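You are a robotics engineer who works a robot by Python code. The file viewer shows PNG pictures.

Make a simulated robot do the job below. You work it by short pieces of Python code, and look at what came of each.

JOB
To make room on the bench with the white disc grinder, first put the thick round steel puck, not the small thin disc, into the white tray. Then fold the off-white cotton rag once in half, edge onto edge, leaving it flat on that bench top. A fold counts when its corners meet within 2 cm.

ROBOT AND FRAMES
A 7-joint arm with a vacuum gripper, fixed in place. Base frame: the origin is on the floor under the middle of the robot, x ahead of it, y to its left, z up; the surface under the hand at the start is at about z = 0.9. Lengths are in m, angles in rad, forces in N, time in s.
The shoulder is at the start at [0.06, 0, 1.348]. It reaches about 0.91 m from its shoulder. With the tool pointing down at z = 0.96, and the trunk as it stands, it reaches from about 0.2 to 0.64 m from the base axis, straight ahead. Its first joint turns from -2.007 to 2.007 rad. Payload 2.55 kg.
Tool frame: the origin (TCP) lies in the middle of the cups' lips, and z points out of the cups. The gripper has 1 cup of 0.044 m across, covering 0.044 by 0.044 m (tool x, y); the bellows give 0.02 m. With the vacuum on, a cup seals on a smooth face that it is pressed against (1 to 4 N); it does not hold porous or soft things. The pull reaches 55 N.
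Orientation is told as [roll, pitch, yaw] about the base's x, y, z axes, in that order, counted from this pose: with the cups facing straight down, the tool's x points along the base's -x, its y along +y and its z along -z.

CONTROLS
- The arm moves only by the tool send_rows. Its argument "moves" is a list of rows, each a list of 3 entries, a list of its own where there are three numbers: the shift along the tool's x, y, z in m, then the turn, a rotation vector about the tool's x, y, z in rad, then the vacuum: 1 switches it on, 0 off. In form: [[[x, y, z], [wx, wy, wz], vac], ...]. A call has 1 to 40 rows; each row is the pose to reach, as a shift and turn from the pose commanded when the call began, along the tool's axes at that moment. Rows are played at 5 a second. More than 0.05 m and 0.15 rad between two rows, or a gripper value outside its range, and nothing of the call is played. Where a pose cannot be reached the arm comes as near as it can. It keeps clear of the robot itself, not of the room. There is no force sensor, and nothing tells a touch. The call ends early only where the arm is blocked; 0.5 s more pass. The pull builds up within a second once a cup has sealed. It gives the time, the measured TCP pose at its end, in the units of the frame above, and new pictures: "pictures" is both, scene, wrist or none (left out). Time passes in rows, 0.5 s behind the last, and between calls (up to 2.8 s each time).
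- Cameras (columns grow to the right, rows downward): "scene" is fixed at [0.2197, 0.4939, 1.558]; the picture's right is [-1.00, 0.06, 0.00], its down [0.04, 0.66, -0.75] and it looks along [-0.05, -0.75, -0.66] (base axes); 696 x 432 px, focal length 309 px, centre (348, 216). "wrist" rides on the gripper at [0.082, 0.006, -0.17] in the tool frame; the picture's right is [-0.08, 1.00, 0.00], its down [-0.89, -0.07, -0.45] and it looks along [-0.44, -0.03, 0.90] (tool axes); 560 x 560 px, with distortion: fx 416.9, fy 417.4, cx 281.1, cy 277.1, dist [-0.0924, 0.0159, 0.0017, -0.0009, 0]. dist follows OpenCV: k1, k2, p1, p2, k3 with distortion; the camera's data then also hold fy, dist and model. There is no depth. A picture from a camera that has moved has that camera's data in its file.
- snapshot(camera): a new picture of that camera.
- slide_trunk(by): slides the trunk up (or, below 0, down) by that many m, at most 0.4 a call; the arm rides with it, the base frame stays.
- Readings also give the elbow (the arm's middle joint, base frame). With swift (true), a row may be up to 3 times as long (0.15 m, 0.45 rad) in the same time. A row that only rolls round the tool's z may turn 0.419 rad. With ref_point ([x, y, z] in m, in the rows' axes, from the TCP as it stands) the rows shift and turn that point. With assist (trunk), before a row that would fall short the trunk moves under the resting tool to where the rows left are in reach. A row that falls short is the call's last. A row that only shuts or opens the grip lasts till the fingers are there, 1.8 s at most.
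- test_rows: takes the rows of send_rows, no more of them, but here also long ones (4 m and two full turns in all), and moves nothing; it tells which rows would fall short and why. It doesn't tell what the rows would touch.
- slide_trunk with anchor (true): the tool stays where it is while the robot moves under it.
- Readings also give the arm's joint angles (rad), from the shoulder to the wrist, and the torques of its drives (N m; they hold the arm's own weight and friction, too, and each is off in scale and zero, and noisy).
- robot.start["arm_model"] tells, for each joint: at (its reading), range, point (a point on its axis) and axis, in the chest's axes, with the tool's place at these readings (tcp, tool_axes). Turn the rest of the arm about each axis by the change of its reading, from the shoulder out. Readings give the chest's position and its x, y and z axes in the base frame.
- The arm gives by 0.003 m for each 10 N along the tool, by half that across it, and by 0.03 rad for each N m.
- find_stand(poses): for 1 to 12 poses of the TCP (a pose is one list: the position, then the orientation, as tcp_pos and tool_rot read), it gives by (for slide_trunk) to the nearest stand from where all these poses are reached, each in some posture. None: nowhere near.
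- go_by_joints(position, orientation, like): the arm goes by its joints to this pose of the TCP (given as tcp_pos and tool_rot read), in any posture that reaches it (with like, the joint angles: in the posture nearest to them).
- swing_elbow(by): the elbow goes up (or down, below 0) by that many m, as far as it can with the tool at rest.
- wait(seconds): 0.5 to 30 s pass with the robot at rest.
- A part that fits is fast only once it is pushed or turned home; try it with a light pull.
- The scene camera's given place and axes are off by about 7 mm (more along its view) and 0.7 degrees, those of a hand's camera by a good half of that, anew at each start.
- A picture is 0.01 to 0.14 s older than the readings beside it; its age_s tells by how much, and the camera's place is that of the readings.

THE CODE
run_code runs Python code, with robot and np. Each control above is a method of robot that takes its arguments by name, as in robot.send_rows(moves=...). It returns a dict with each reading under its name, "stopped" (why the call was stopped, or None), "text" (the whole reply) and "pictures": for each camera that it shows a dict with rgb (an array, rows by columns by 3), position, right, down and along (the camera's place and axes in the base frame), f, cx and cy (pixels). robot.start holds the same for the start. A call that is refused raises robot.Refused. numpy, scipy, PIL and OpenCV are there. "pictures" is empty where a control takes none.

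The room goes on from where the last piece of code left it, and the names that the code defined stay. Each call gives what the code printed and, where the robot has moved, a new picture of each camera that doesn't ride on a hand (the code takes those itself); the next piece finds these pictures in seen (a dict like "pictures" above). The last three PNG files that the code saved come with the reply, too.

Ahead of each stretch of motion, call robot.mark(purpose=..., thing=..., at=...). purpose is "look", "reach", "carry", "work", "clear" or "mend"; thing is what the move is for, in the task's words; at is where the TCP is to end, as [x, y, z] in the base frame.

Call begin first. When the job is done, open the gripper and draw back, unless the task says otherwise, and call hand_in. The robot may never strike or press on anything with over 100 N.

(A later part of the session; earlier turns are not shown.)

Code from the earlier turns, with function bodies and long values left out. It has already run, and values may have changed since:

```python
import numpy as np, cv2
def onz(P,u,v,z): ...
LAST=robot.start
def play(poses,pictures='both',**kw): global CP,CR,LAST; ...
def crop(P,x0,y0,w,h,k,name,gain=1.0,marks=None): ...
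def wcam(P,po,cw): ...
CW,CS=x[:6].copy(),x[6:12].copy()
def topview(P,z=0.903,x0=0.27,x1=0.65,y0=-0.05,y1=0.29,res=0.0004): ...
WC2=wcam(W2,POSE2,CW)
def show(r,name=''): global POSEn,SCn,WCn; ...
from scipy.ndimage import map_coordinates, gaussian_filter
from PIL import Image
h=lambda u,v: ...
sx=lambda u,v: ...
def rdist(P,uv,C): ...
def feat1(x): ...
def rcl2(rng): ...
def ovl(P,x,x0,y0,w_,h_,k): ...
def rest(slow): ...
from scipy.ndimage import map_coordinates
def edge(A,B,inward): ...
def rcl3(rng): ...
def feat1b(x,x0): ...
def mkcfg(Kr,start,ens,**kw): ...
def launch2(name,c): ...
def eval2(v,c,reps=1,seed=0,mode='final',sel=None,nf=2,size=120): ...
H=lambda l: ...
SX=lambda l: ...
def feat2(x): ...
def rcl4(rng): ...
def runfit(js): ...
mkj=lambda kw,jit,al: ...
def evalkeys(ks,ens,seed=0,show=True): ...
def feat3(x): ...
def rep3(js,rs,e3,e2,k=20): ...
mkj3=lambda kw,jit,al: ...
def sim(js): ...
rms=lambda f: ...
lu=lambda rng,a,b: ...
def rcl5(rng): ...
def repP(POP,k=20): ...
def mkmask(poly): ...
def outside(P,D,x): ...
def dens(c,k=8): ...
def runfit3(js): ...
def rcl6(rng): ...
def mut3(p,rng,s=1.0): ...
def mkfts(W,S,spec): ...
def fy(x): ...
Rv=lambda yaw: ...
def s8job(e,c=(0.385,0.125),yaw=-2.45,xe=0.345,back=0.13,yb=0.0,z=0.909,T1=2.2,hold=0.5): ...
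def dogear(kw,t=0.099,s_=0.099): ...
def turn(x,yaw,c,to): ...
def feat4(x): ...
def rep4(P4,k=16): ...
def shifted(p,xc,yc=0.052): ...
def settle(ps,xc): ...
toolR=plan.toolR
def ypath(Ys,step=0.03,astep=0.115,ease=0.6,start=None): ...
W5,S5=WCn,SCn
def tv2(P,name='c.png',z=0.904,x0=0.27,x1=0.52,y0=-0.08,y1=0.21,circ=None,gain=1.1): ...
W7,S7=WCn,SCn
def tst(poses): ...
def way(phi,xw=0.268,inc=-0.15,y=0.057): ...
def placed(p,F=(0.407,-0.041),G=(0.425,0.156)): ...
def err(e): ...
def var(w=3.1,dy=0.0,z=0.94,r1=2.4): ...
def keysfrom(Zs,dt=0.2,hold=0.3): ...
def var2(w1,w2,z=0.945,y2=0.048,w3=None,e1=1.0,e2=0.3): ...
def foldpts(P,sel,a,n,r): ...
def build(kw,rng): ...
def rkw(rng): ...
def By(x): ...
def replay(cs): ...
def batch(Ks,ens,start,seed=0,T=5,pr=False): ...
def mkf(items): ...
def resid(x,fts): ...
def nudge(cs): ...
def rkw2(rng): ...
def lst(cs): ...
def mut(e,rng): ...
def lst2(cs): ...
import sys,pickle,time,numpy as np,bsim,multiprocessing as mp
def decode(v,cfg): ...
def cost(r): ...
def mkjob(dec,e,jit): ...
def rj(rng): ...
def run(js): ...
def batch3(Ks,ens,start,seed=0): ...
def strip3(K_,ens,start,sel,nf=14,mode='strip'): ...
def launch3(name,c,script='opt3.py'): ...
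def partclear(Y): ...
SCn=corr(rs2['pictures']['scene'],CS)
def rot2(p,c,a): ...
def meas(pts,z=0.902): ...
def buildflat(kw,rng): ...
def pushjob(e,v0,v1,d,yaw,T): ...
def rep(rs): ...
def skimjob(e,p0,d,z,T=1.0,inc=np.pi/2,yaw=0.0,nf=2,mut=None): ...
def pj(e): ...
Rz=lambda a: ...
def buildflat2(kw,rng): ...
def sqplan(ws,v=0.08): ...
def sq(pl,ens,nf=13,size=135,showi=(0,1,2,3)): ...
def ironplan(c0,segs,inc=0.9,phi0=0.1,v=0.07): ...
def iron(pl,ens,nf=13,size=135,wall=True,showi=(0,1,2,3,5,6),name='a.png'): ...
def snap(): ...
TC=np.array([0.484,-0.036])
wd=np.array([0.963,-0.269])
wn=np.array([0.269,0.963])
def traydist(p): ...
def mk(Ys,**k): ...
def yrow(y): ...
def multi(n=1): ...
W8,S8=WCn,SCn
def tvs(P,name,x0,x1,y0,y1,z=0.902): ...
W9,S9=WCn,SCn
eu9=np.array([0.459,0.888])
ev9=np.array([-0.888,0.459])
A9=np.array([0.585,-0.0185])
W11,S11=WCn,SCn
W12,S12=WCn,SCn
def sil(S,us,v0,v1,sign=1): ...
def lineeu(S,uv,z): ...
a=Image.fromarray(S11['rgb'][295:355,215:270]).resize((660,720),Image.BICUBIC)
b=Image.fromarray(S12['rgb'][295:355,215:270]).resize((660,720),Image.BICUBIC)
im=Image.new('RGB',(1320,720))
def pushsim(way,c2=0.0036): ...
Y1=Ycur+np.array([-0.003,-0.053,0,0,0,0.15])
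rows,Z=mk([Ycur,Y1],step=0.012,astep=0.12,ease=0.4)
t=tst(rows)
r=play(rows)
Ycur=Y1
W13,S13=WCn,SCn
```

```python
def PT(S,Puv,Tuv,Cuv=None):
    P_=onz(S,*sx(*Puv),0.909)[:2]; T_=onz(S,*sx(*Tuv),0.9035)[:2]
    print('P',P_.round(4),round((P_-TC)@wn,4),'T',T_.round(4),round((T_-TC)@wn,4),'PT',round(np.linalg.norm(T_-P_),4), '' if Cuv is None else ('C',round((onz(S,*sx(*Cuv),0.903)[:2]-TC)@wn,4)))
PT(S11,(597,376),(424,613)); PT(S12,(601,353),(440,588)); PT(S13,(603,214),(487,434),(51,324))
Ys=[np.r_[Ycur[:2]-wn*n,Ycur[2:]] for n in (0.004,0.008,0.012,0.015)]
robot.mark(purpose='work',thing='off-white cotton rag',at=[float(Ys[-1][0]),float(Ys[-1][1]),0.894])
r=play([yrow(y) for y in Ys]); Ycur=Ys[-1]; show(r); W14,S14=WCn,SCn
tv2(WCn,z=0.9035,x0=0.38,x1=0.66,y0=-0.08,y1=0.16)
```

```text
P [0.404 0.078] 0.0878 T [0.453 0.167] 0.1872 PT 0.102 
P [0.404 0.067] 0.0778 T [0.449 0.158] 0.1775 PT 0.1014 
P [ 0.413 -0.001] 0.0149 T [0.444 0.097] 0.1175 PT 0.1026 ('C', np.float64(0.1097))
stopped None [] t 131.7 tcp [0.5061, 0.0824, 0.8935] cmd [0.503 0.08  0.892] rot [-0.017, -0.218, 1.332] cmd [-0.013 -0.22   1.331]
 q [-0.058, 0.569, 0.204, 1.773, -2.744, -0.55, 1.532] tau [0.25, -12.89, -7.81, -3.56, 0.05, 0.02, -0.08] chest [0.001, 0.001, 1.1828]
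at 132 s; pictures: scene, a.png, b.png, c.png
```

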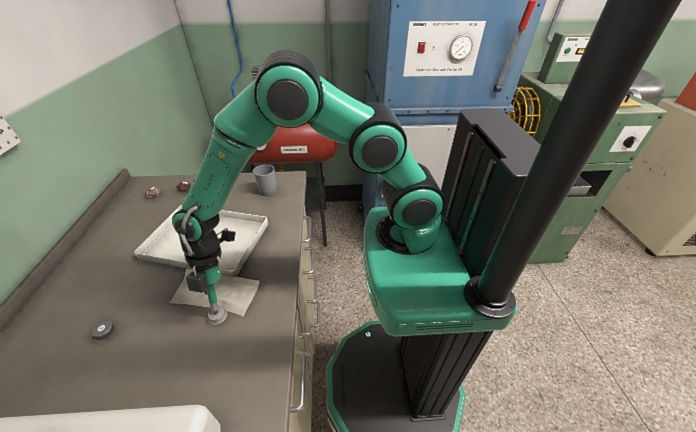

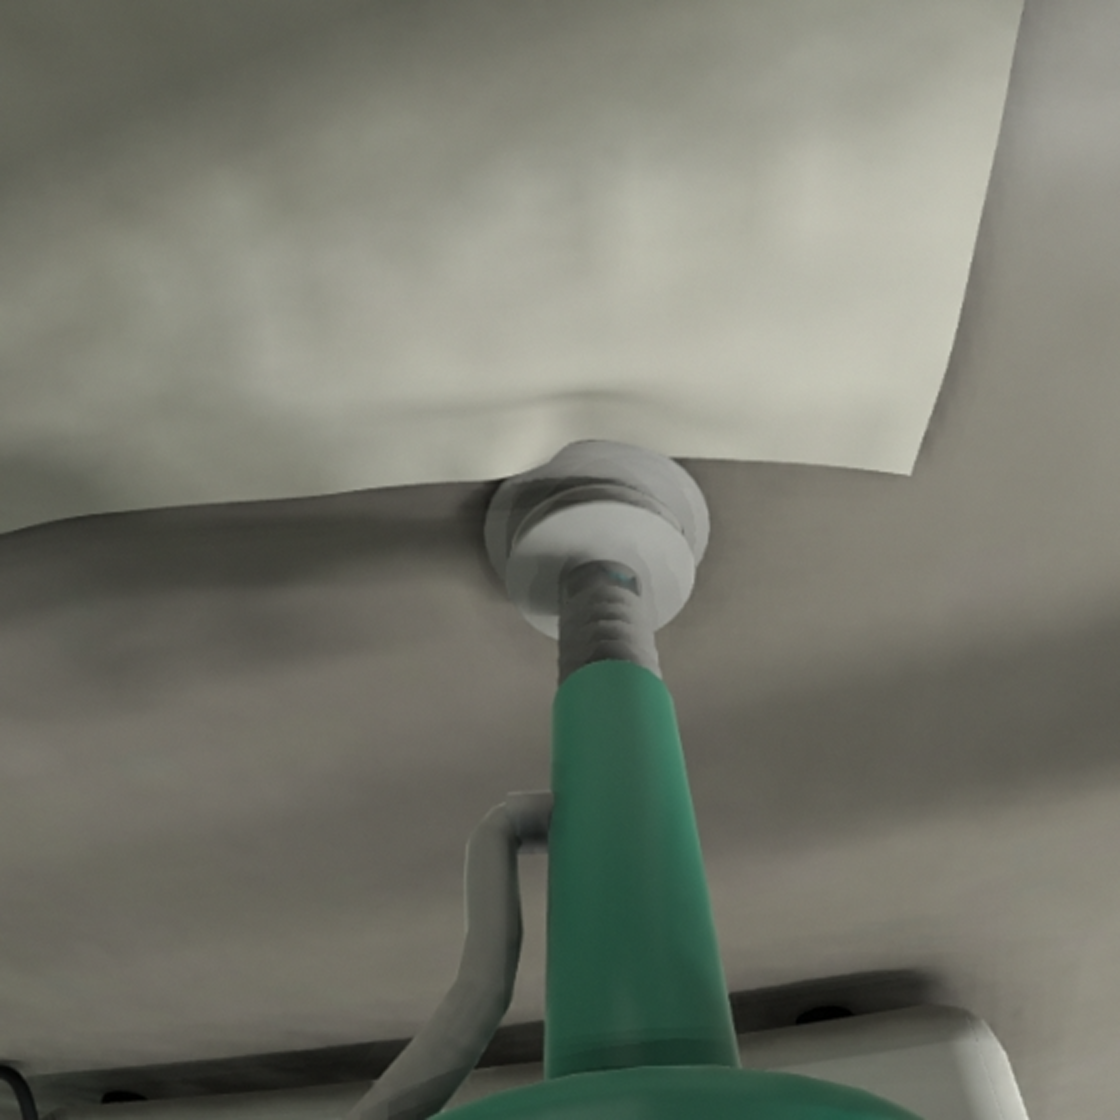

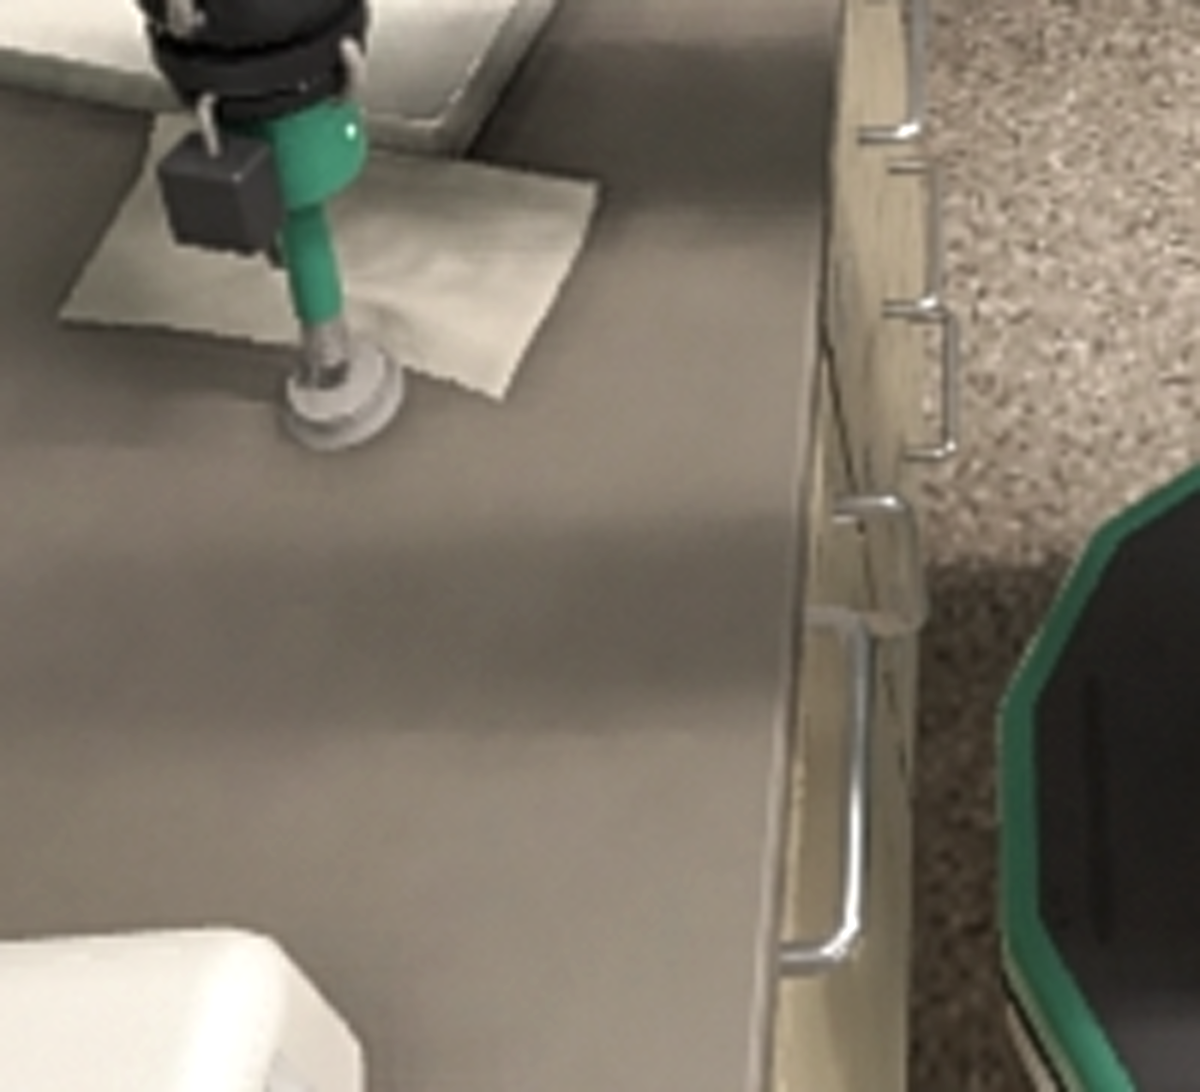

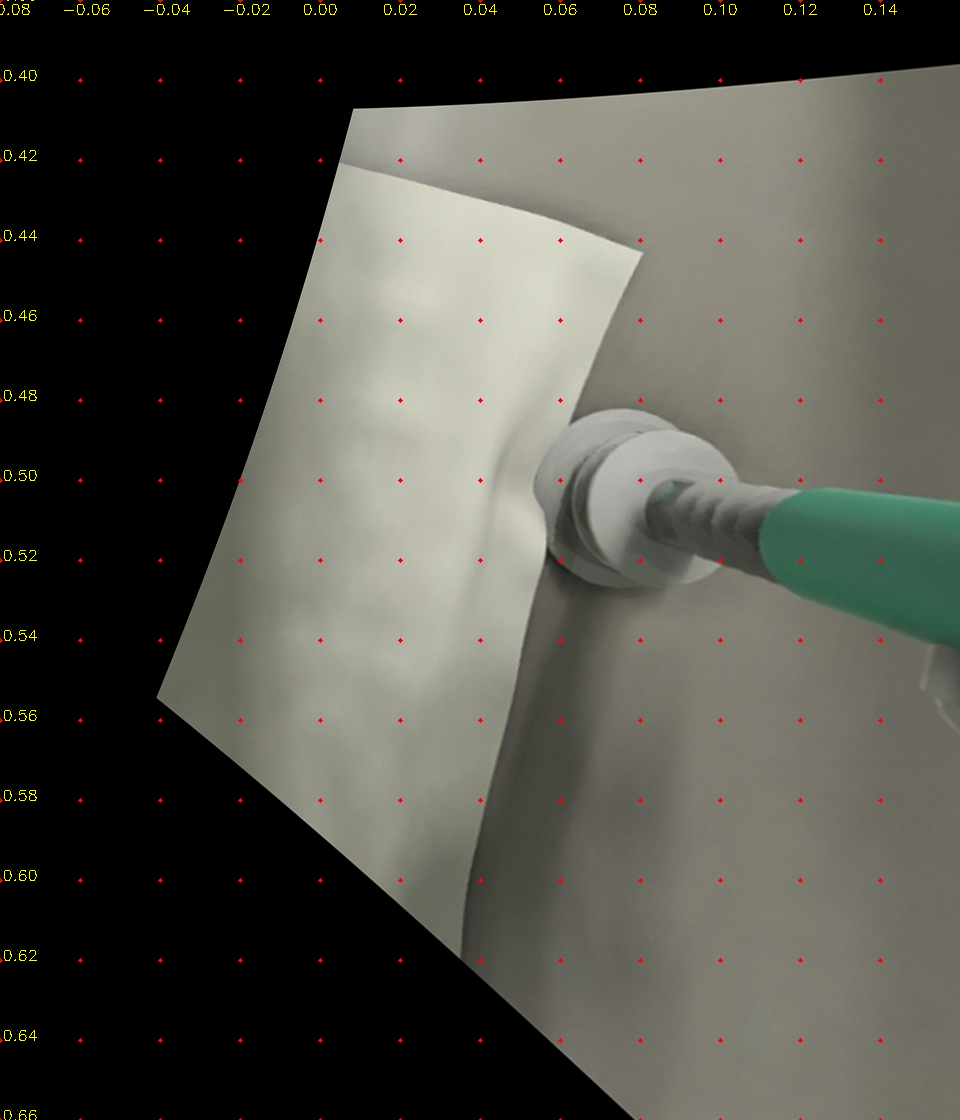

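```python
PT(S14,(600,184),(502,401),(60,319))
for nm,S_,v0 in (('13',S13,278.5),('14',S14,275.5)):
    cr=sil(S_,range(240,258),lambda u:int(v0+(u-238)*0.25-3),lambda u:int(v0+(u-238)*0.25+6))
    p=np.array([onz(S_,u,v,0.911)[:2] for u,v in cr]); c=np.polyfit((p-TC)@wd,(p-TC)@wn,1); print(nm,np.polyval(c,[0.12,0.005,-0.04,-0.08]).round(4))
a=Image.fromarray(S13['rgb'][262:330,165:270]).resize((1050,680),Image.BICUBIC); b=Image.fromarray(S14['rgb'][262:330,165:270]).resize((1050,680),Image.BICUBIC)
im=Image.new('RGB',(1050,1360)); im.paste(a,(0,0)); im.paste(b,(0,680)); im.save('a.png')
```

```text
P [ 0.417 -0.017] 0.0005 T [0.441 0.083] 0.1031 PT 0.1027 ('C', np.float64(0.1069))
13 [0.007 0.012 0.014 0.016]
14 [0.004 0.003 0.003 0.002]
at 132 s; pictures: a.png
```

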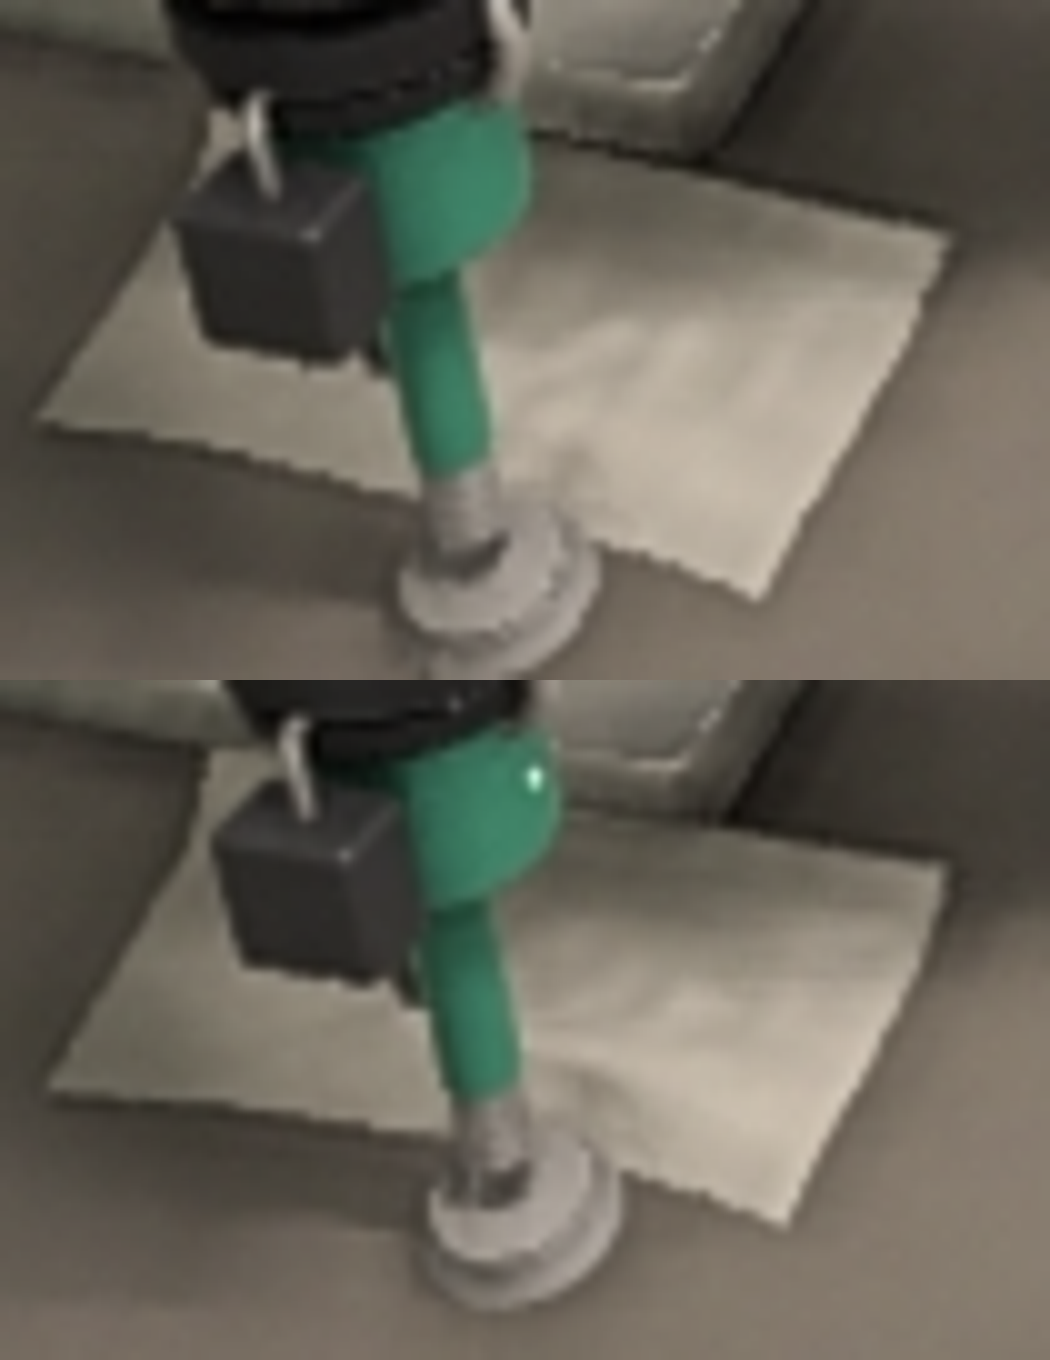

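```python
def tracel(P,z,pts,n=30,half=0.0022,sign=1):
    # subpixel edge along a polyline (world xy); sign: brightness rises to the left normal
    pts=np.array(pts,float); L=np.r_[0,np.cumsum(np.linalg.norm(np.diff(pts,axis=0),axis=1))]; ss_=np.linspace(0,L[-1],n)
    c=np.c_[np.interp(ss_,L,pts[:,0]),np.interp(ss_,L,pts[:,1])]; t=np.gradient(c,axis=0); t/=np.linalg.norm(t,axis=1)[:,None]; nn=np.c_[-t[:,1],t[:,0]]
    x0,y0=c.min(0)-0.01; x1,y1=c.max(0)+0.01; res=0.0001
    im=topview(P,z=z,x0=x0,x1=x1,y0=y0,y1=y1,res=res).astype(float).mean(2); out=[]
    o=np.arange(-half,half,res)
    for ci,ti,ni in zip(c,t,nn):
        pr=np.mean([map_coordinates(im,[(ci[0]+ni[0]*o+ti[0]*k-x0)/res,(ci[1]+ni[1]*o+ti[1]*k-y0)/res],order=1) for k in np.linspace(-0.0008,0.0008,5)],0)
        d=sign*np.gradient(gaussian_filter(pr,1.5)); i=int(np.argmax(d)); a,b=max(i-5,0),min(i+6,len(o)); w_=np.clip(d[a:b]-0.3*d[i],0,None)
        out.append(ci+ni*(w_@o[a:b])/max(w_.sum(),1e-9))
    return np.array(out)
zb=0.9015
def tvc(P,z,c,half,res=0.0001,marks=()):
    im=np.clip(topview(P,z=z,x0=c[0]-half[0],x1=c[0]+half[0],y0=c[1]-half[1],y1=c[1]+half[1],res=res)*1.25,0,255).astype(np.uint8)
    for m_ in marks:
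        for p in m_: cv2.circle(im,(int((p[1]-c[1]+half[1])/res),int((p[0]-c[0]+half[0])/res)),1,(255,0,0),-1)
    return im
n8=tracel(W8,zb,[(0.6203,0.054),(0.6085,0.024),(0.5975,0.001),(0.592,-0.009)],half=0.0018,sign=-1)
n5=tracel(W5,zb,[(0.447,-0.038),(0.41,-0.0412),(0.385,-0.0435)],sign=-1)
f5=tracel(W5,zb,[(0.4497,-0.035),(0.451,-0.005),(0.4545,0.015),(0.4565,0.026)],sign=1)
f5b=tracel(W5,zb,[(0.456,0.086),(0.4525,0.105),(0.451,0.118)],n=12,sign=1)
n7=tracel(W7,zb,[(0.405,-0.0412),(0.37,-0.0438),(0.342,-0.0455)],sign=-1)
f7=tracel(W7,zb,[(0.408,-0.038),(0.409,-0.018),(0.4135,0.015)],sign=1)
f7b=tracel(W7,zb,[(0.421,0.078),(0.4193,0.10),(0.4198,0.118)],n=12,sign=1)
Image.fromarray(tvc(W8,zb,(0.607,0.028),(0.025,0.055),marks=[n8])).save('a.png')
Image.fromarray(tvc(W5,zb,(0.42,0.05),(0.05,0.10),res=0.00016,marks=[n5,f5,f5b])).save('b.png')
Image.fromarray(tvc(W7,zb,(0.38,0.05),(0.05,0.10),res=0.00016,marks=[n7,f7,f7b])).save('c.png')
```

```text
at 132 s; pictures: a.png, b.png, c.png
```

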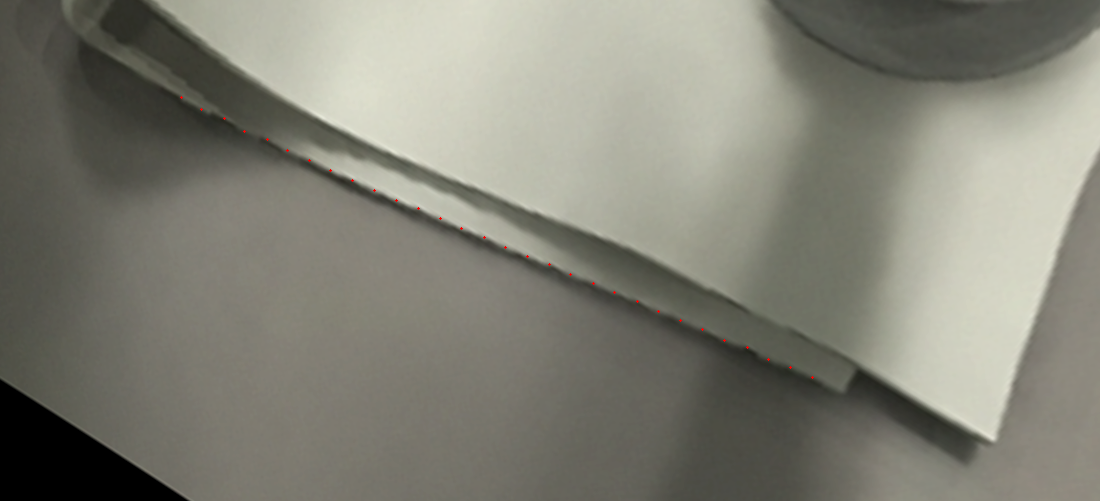

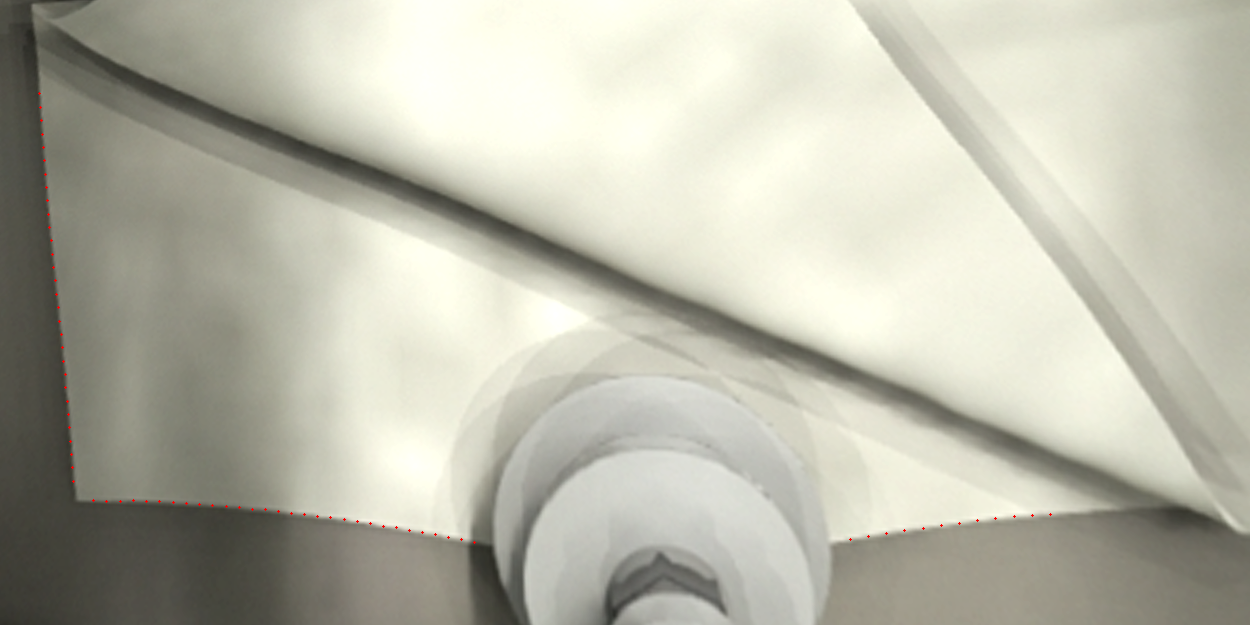

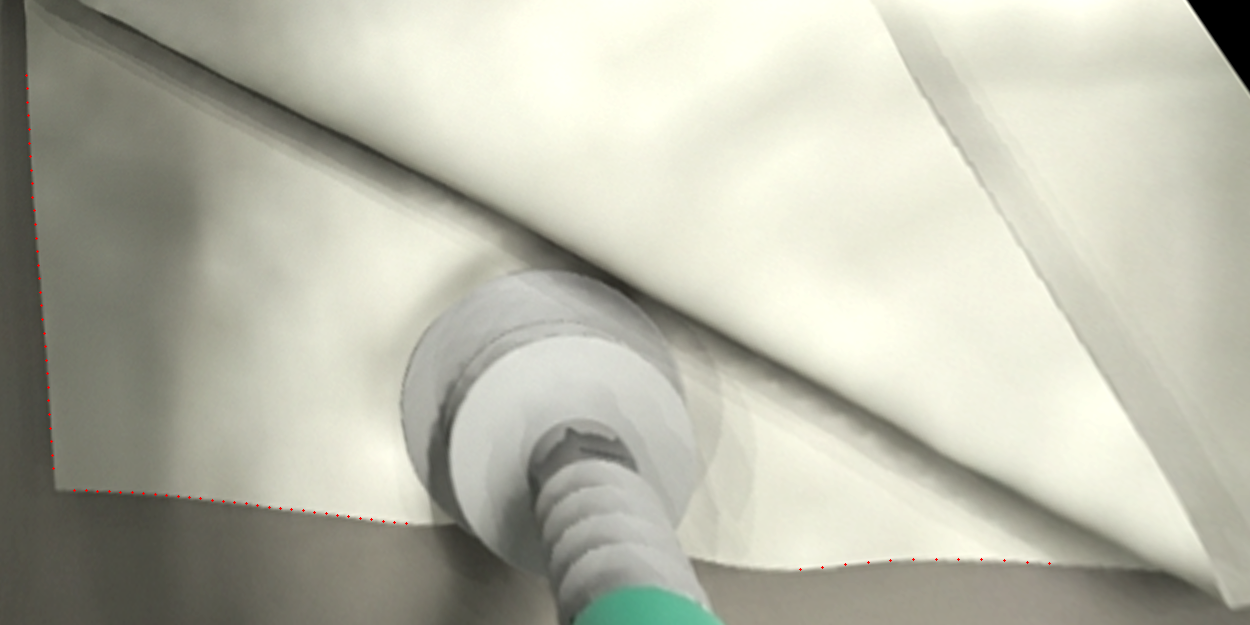

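```python
def fitl(p):
    c=p.mean(0); d=np.linalg.svd(p-c)[2][0]; d=d*np.sign(d@(p[-1]-p[0])); return c,d
def inter(l1,l2):
    t=np.linalg.solve(np.c_[l1[1],-l2[1]],l2[0]-l1[0]); return l1[0]+l1[1]*t[0]
def frame(near,F,Lmax=0.06):
    s=np.linalg.norm(near-F,axis=1); c,d=fitl(near[s<Lmax]); eu=-d; ev=np.array([-eu[1],eu[0]]); return eu,ev
def loc(p,F,eu,ev): return np.c_[(np.atleast_2d(p)-F)@eu,(np.atleast_2d(p)-F)@ev]
# flat rag
nf=tracel(WC2,zb,[(0.575,0.221),(0.5853,0.180),(0.590,0.160),(0.592,0.145)],sign=-1)
ff=tracel(WC2,zb,[(0.571,0.2235),(0.55,0.2208),(0.53,0.2206),(0.505,0.2213),(0.48,0.219),(0.45,0.211),(0.42,0.203),(0.392,0.1973)],n=60,sign=1)
res_={}
for nm,ne,fe in (('flat',nf,ff),('W5',n5,np.r_[f5,f5b]),('W7',n7,np.r_[f7,f7b])):
    F_=inter(fitl(ne[:8]),fitl(fe[:5])); eu,ev=frame(ne,F_); q=loc(fe,F_,eu,ev); res_[nm]=q
    print(nm,F_.round(4),'free edge eu(mm) at ev 3,5.5,13,15.5,18.3 cm',(1000*np.interp([.03,.055,.13,.155,.183],q[:,1],q[:,0],right=np.nan)).round(1),'near ev at 2,4,6',(1000*np.interp([.02,.04,.06],-loc(ne,F_,eu,ev)[:,0],loc(ne,F_,eu,ev)[:,1])).round(2))
    if nm=='flat': print(' G',loc(np.array([0.3788,0.1944]),F_,eu,ev).round(4))
F8=np.array([0.6210,0.0575]); eu,ev=frame(n8,F8); print('W8 eu angle',np.degrees(np.arctan2(eu[1],eu[0])),'near ev',(1000*np.interp([.02,.04,.06],-loc(n8,F8,eu,ev)[:,0],loc(n8,F8,eu,ev)[:,1])).round(2))
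C8=onz(W8,*h(426,310),0.9035)[:2]; C9_=onz(W9,*h(207,743),0.9035)[:2]; T9_=onz(W9,*h(850,724),0.9035)[:2]; T11=onz(W11,*h(883,434),0.9035)[:2]
print('C',loc(C8,F8,eu,ev).round(4),loc(C9_,F8,eu,ev).round(4),'T',loc(T9_,F8,eu,ev).round(4),loc(T11,F8,eu,ev).round(4))
for nm,S_,uv in (('S8',S8,(420,609)),('S9',S9,(423,613))): print(nm,loc(onz(S_,*sx(*uv),0.9035)[:2],F8,eu,ev).round(4))
# top free edge seen in W8 itself
t8=tracel(W8,0.9035,[(0.60,0.0815),(0.58,0.093),(0.55,0.1125),(0.535,0.122)],sign=1,n=10); t11=tracel(W11,0.9035,[(0.60,0.0805),(0.58,0.0915),(0.55,0.110),(0.535,0.1195)],sign=1,n=10)
print(loc(t8,F8,eu,ev).round(4).T); print(loc(t11,F8,eu,ev).round(4).T)
```

```text
flat [0.575 0.224] free edge eu(mm) at ev 3,5.5,13,15.5,18.3 cm [ 4.2  9.8 17.  15.9 16.6] near ev at 2,4,6 [0.26 0.3  0.23]
 G [[0.017 0.198]]
W5 [ 0.45  -0.038] free edge eu(mm) at ev 3,5.5,13,15.5,18.3 cm [ 4.3 10.3 17.3 16.9  nan] near ev at 2,4,6 [0.22 0.05 0.24]
W7 [ 0.408 -0.041] free edge eu(mm) at ev 3,5.5,13,15.5,18.3 cm [ 4.6  9.6 21.4 23.3  nan] near ev at 2,4,6 [0.16 0.   0.21]
W8 eu angle 66.84389651322239 near ev [-0.09 -0.18  0.08]
C [[0.015 0.001]] [[0.015 0.001]] T [[0.036 0.199]] [[0.035 0.199]]
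S8 [[0.034 0.196]]
S9 [[0.035 0.198]]
[[0.013 0.014 0.014 0.015 0.017 0.018 0.019 0.021 0.022 0.024]
 [0.029 0.037 0.046 0.054 0.063 0.071 0.08  0.088 0.096 0.105]]
[[0.013 0.014 0.015 0.015 0.017 0.018 0.019 0.021 0.022 0.023]
 [0.028 0.037 0.045 0.053 0.062 0.07  0.079 0.087 0.095 0.103]]
at 132 s; pictures: none, as the robot has not moved
```

```python
Ys=[np.r_[Ycur[:2]-wn*n,Ycur[2:]] for n in (0.002,0.0037)]
robot.mark(purpose='work',thing='off-white cotton rag',at=[float(Ys[-1][0]),float(Ys[-1][1]),0.894])
r=play([yrow(y) for y in Ys]); Ycur=Ys[-1]; show(r); W15,S15=WCn,SCn
for nm,S_,v0 in (('14',S14,275.5),('15',S15,275)):
    cr=sil(S_,range(240,258),lambda u:int(v0+(u-238)*0.25-3),lambda u:int(v0+(u-238)*0.25+6))
    p=np.array([onz(S_,u,v,0.911)[:2] for u,v in cr]); c=np.polyfit((p-TC)@wd,(p-TC)@wn,1); print(nm,np.polyval(c,[0.005,-0.04,-0.08])*1000)
tv2(WCn,z=0.9035,x0=0.38,x1=0.66,y0=-0.08,y1=0.16)
```

```text
stopped None [] t 132.6 tcp [0.5027, 0.0782, 0.8924] cmd [0.502 0.076 0.892] rot [-0.015, -0.217, 1.332] cmd [-0.013 -0.22   1.331]
 q [-0.049, 0.565, 0.208, 1.778, -2.74, -0.546, 1.52] tau [0.14, -12.49, -7.4, -3.32, 0.04, -0.06, -0.07] chest [0.001, 0.001, 1.1828]
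14 [3.132 2.713 2.341]
15 [2.08  1.113 0.254]
at 133 s; pictures: scene, a.png, b.png, c.png
```

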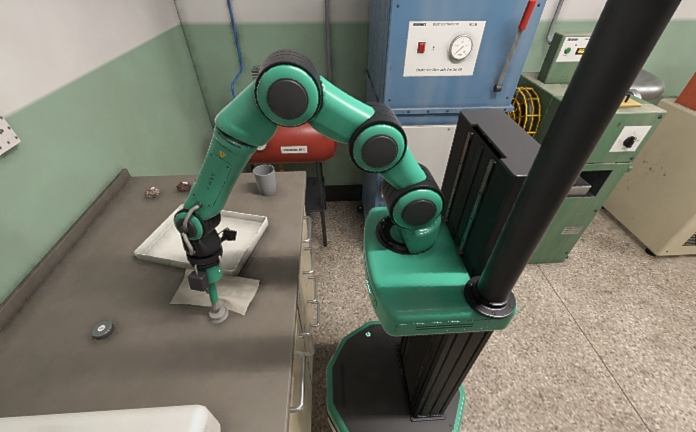

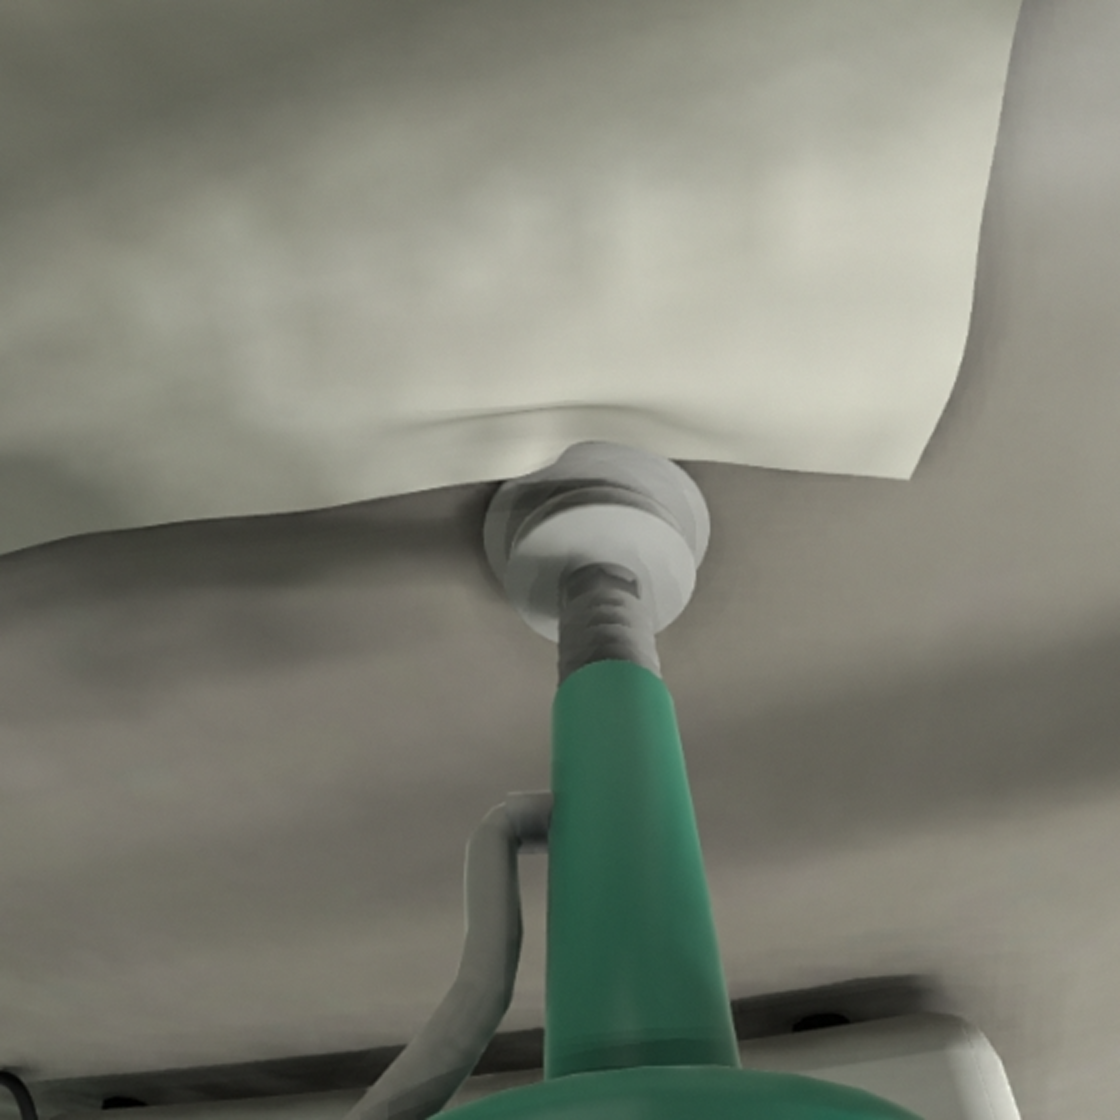

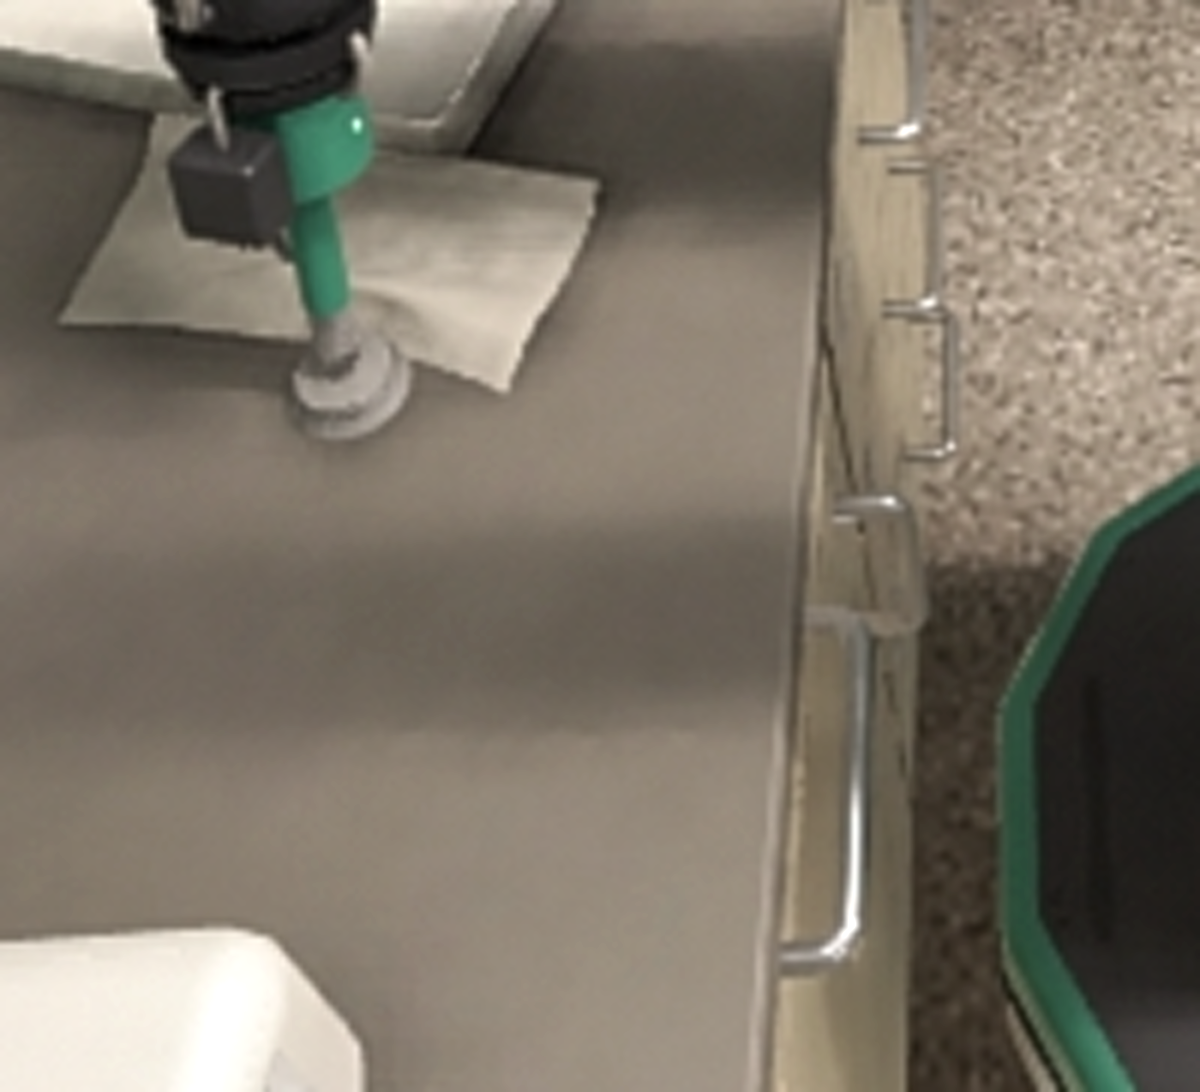

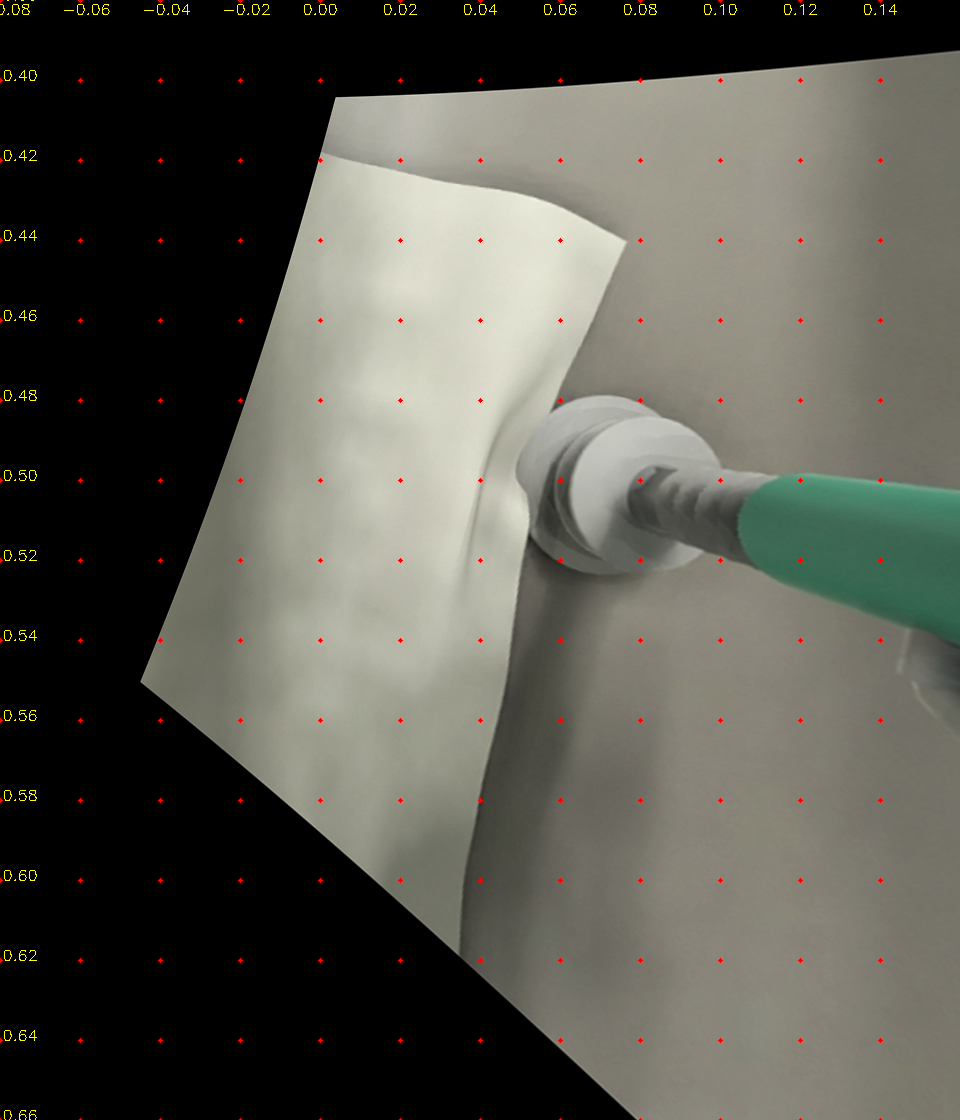

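```python
pic=LAST['pictures']['wrist']
for Y in ([0.385,0.02,0.92,.3,1.36,1.95],[0.36,0.01,0.92,.3,1.36,1.95],[0.34,0.0,0.92,.3,1.36,1.95],[0.35,0.02,0.915,.45,1.28,2.05],[0.35,0.12,0.915,.45,1.3,2.05]):
    Wc=wcam(pic,(np.array(Y[:3]),toolR(*Y[3:])),CW); G_=np.array([0.437,0.065,0.902]); d=G_-Wc['position']
    uv=lambda p:np.round([281+417*((p-Wc['position'])@Wc['right'])/((p-Wc['position'])@Wc['along']),277+417*((p-Wc['position'])@Wc['down'])/((p-Wc['position'])@Wc['along'])])
    rows,Z=mk([Ycur,np.r_[Ycur[:2],0.92,Ycur[3:]],Y],step=0.035,astep=0.14)
    print(Y,Wc['position'].round(3),'slope',round((d[0]*0.98-d[1]*0.21)/-d[2],2),'dist',round(np.linalg.norm(d),3),'G',uv(G_),'T',uv(np.array([0.441,0.083,0.903])),'P',uv(np.array([0.417,-0.017,0.905])),tst(rows)[:90])
```

```text
[0.385, 0.02, 0.92, 0.3, 1.36, 1.95] [ 0.299 -0.02   1.071] slope 0.69 dist 0.234 G [368. 327.] T [399. 329.] P [214. 318.] every row is in reach
[0.36, 0.01, 0.92, 0.3, 1.36, 1.95] [ 0.274 -0.03   1.071] slope 0.82 dist 0.253 G [380. 359.] T [408. 361.] P [238. 355.] every row is in reach
[0.34, 0.0, 0.92, 0.3, 1.36, 1.95] [ 0.254 -0.04   1.071] slope 0.93 dist 0.27 G [391. 382.] T [418. 384.] P [258. 381.] every row is in reach
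[0.35, 0.02, 0.915, 0.45, 1.28, 2.05] [ 0.255 -0.024  1.059] slope 1.02 dist 0.257 G [366. 366.] T [394. 366.] P [226. 379.] every row is in reach
[0.35, 0.12, 0.915, 0.45, 1.3, 2.05] [0.256 0.078 1.06 ] slope 1.14 dist 0.241 G [197. 408.] T [231. 406.] P [ 16. 425.] every row is in reach
at 133 s; pictures: scene
```

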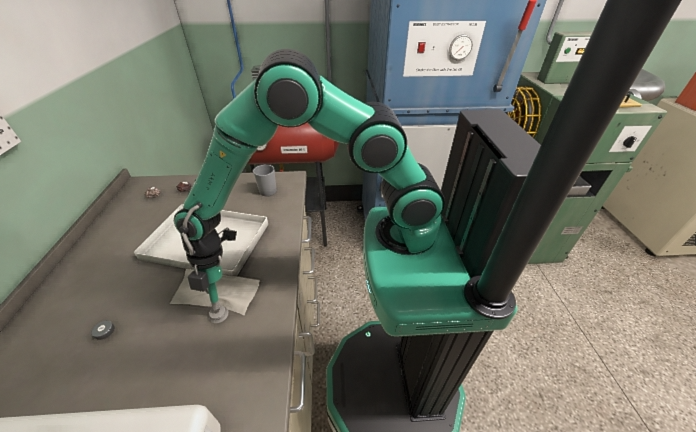

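```python
x0_,y0_=Ycur[:2]; o_=list(Ycur[3:])
pre=[[x0_,y0_-0.0005,.898]+o_,[x0_-0.0005,y0_-0.002,.903]+o_,[x0_-0.0005,y0_-0.001,.909]+o_]
Ys=[pre[-1],[x0_-0.001,y0_+0.009,.921,.3,1.35,3.15],[0.43,0.06,.937,.38,1.32,2.6],[0.352,0.013,.917,.45,1.28,2.05]]
rows,Z=mk(Ys,step=0.028,astep=0.14,ease=0.4)
rows=[yrow(y) for y in pre]+rows
t=tst(rows); print(len(rows),t)
assert 'every row' in t
robot.mark(purpose='look',thing='off-white cotton rag',at=[0.352,0.013,0.917])
r=play(rows); Ycur=np.array(Ys[-1]); show(r); W16,S16=WCn,SCn
crop(WCn,330,320,110,90,11,'c.png',1.1)
```

```text
14 every row is in reach
stopped None [] t 135.8 tcp [0.3501, 0.0123, 0.9187] cmd [0.349 0.012 0.917] rot [0.258, -0.131, 0.01] cmd [ 0.26  -0.133  0.012]
 q [0.223, 0.127, 0.318, 2.344, -2.339, -0.4, 2.138] tau [-0.84, -7.6, -5.7, -2.48, 0.28, -0.1, -0.13] chest [0.001, -0.0003, 1.1831]
at 136 s; pictures: scene, a.png, b.png, c.png
```

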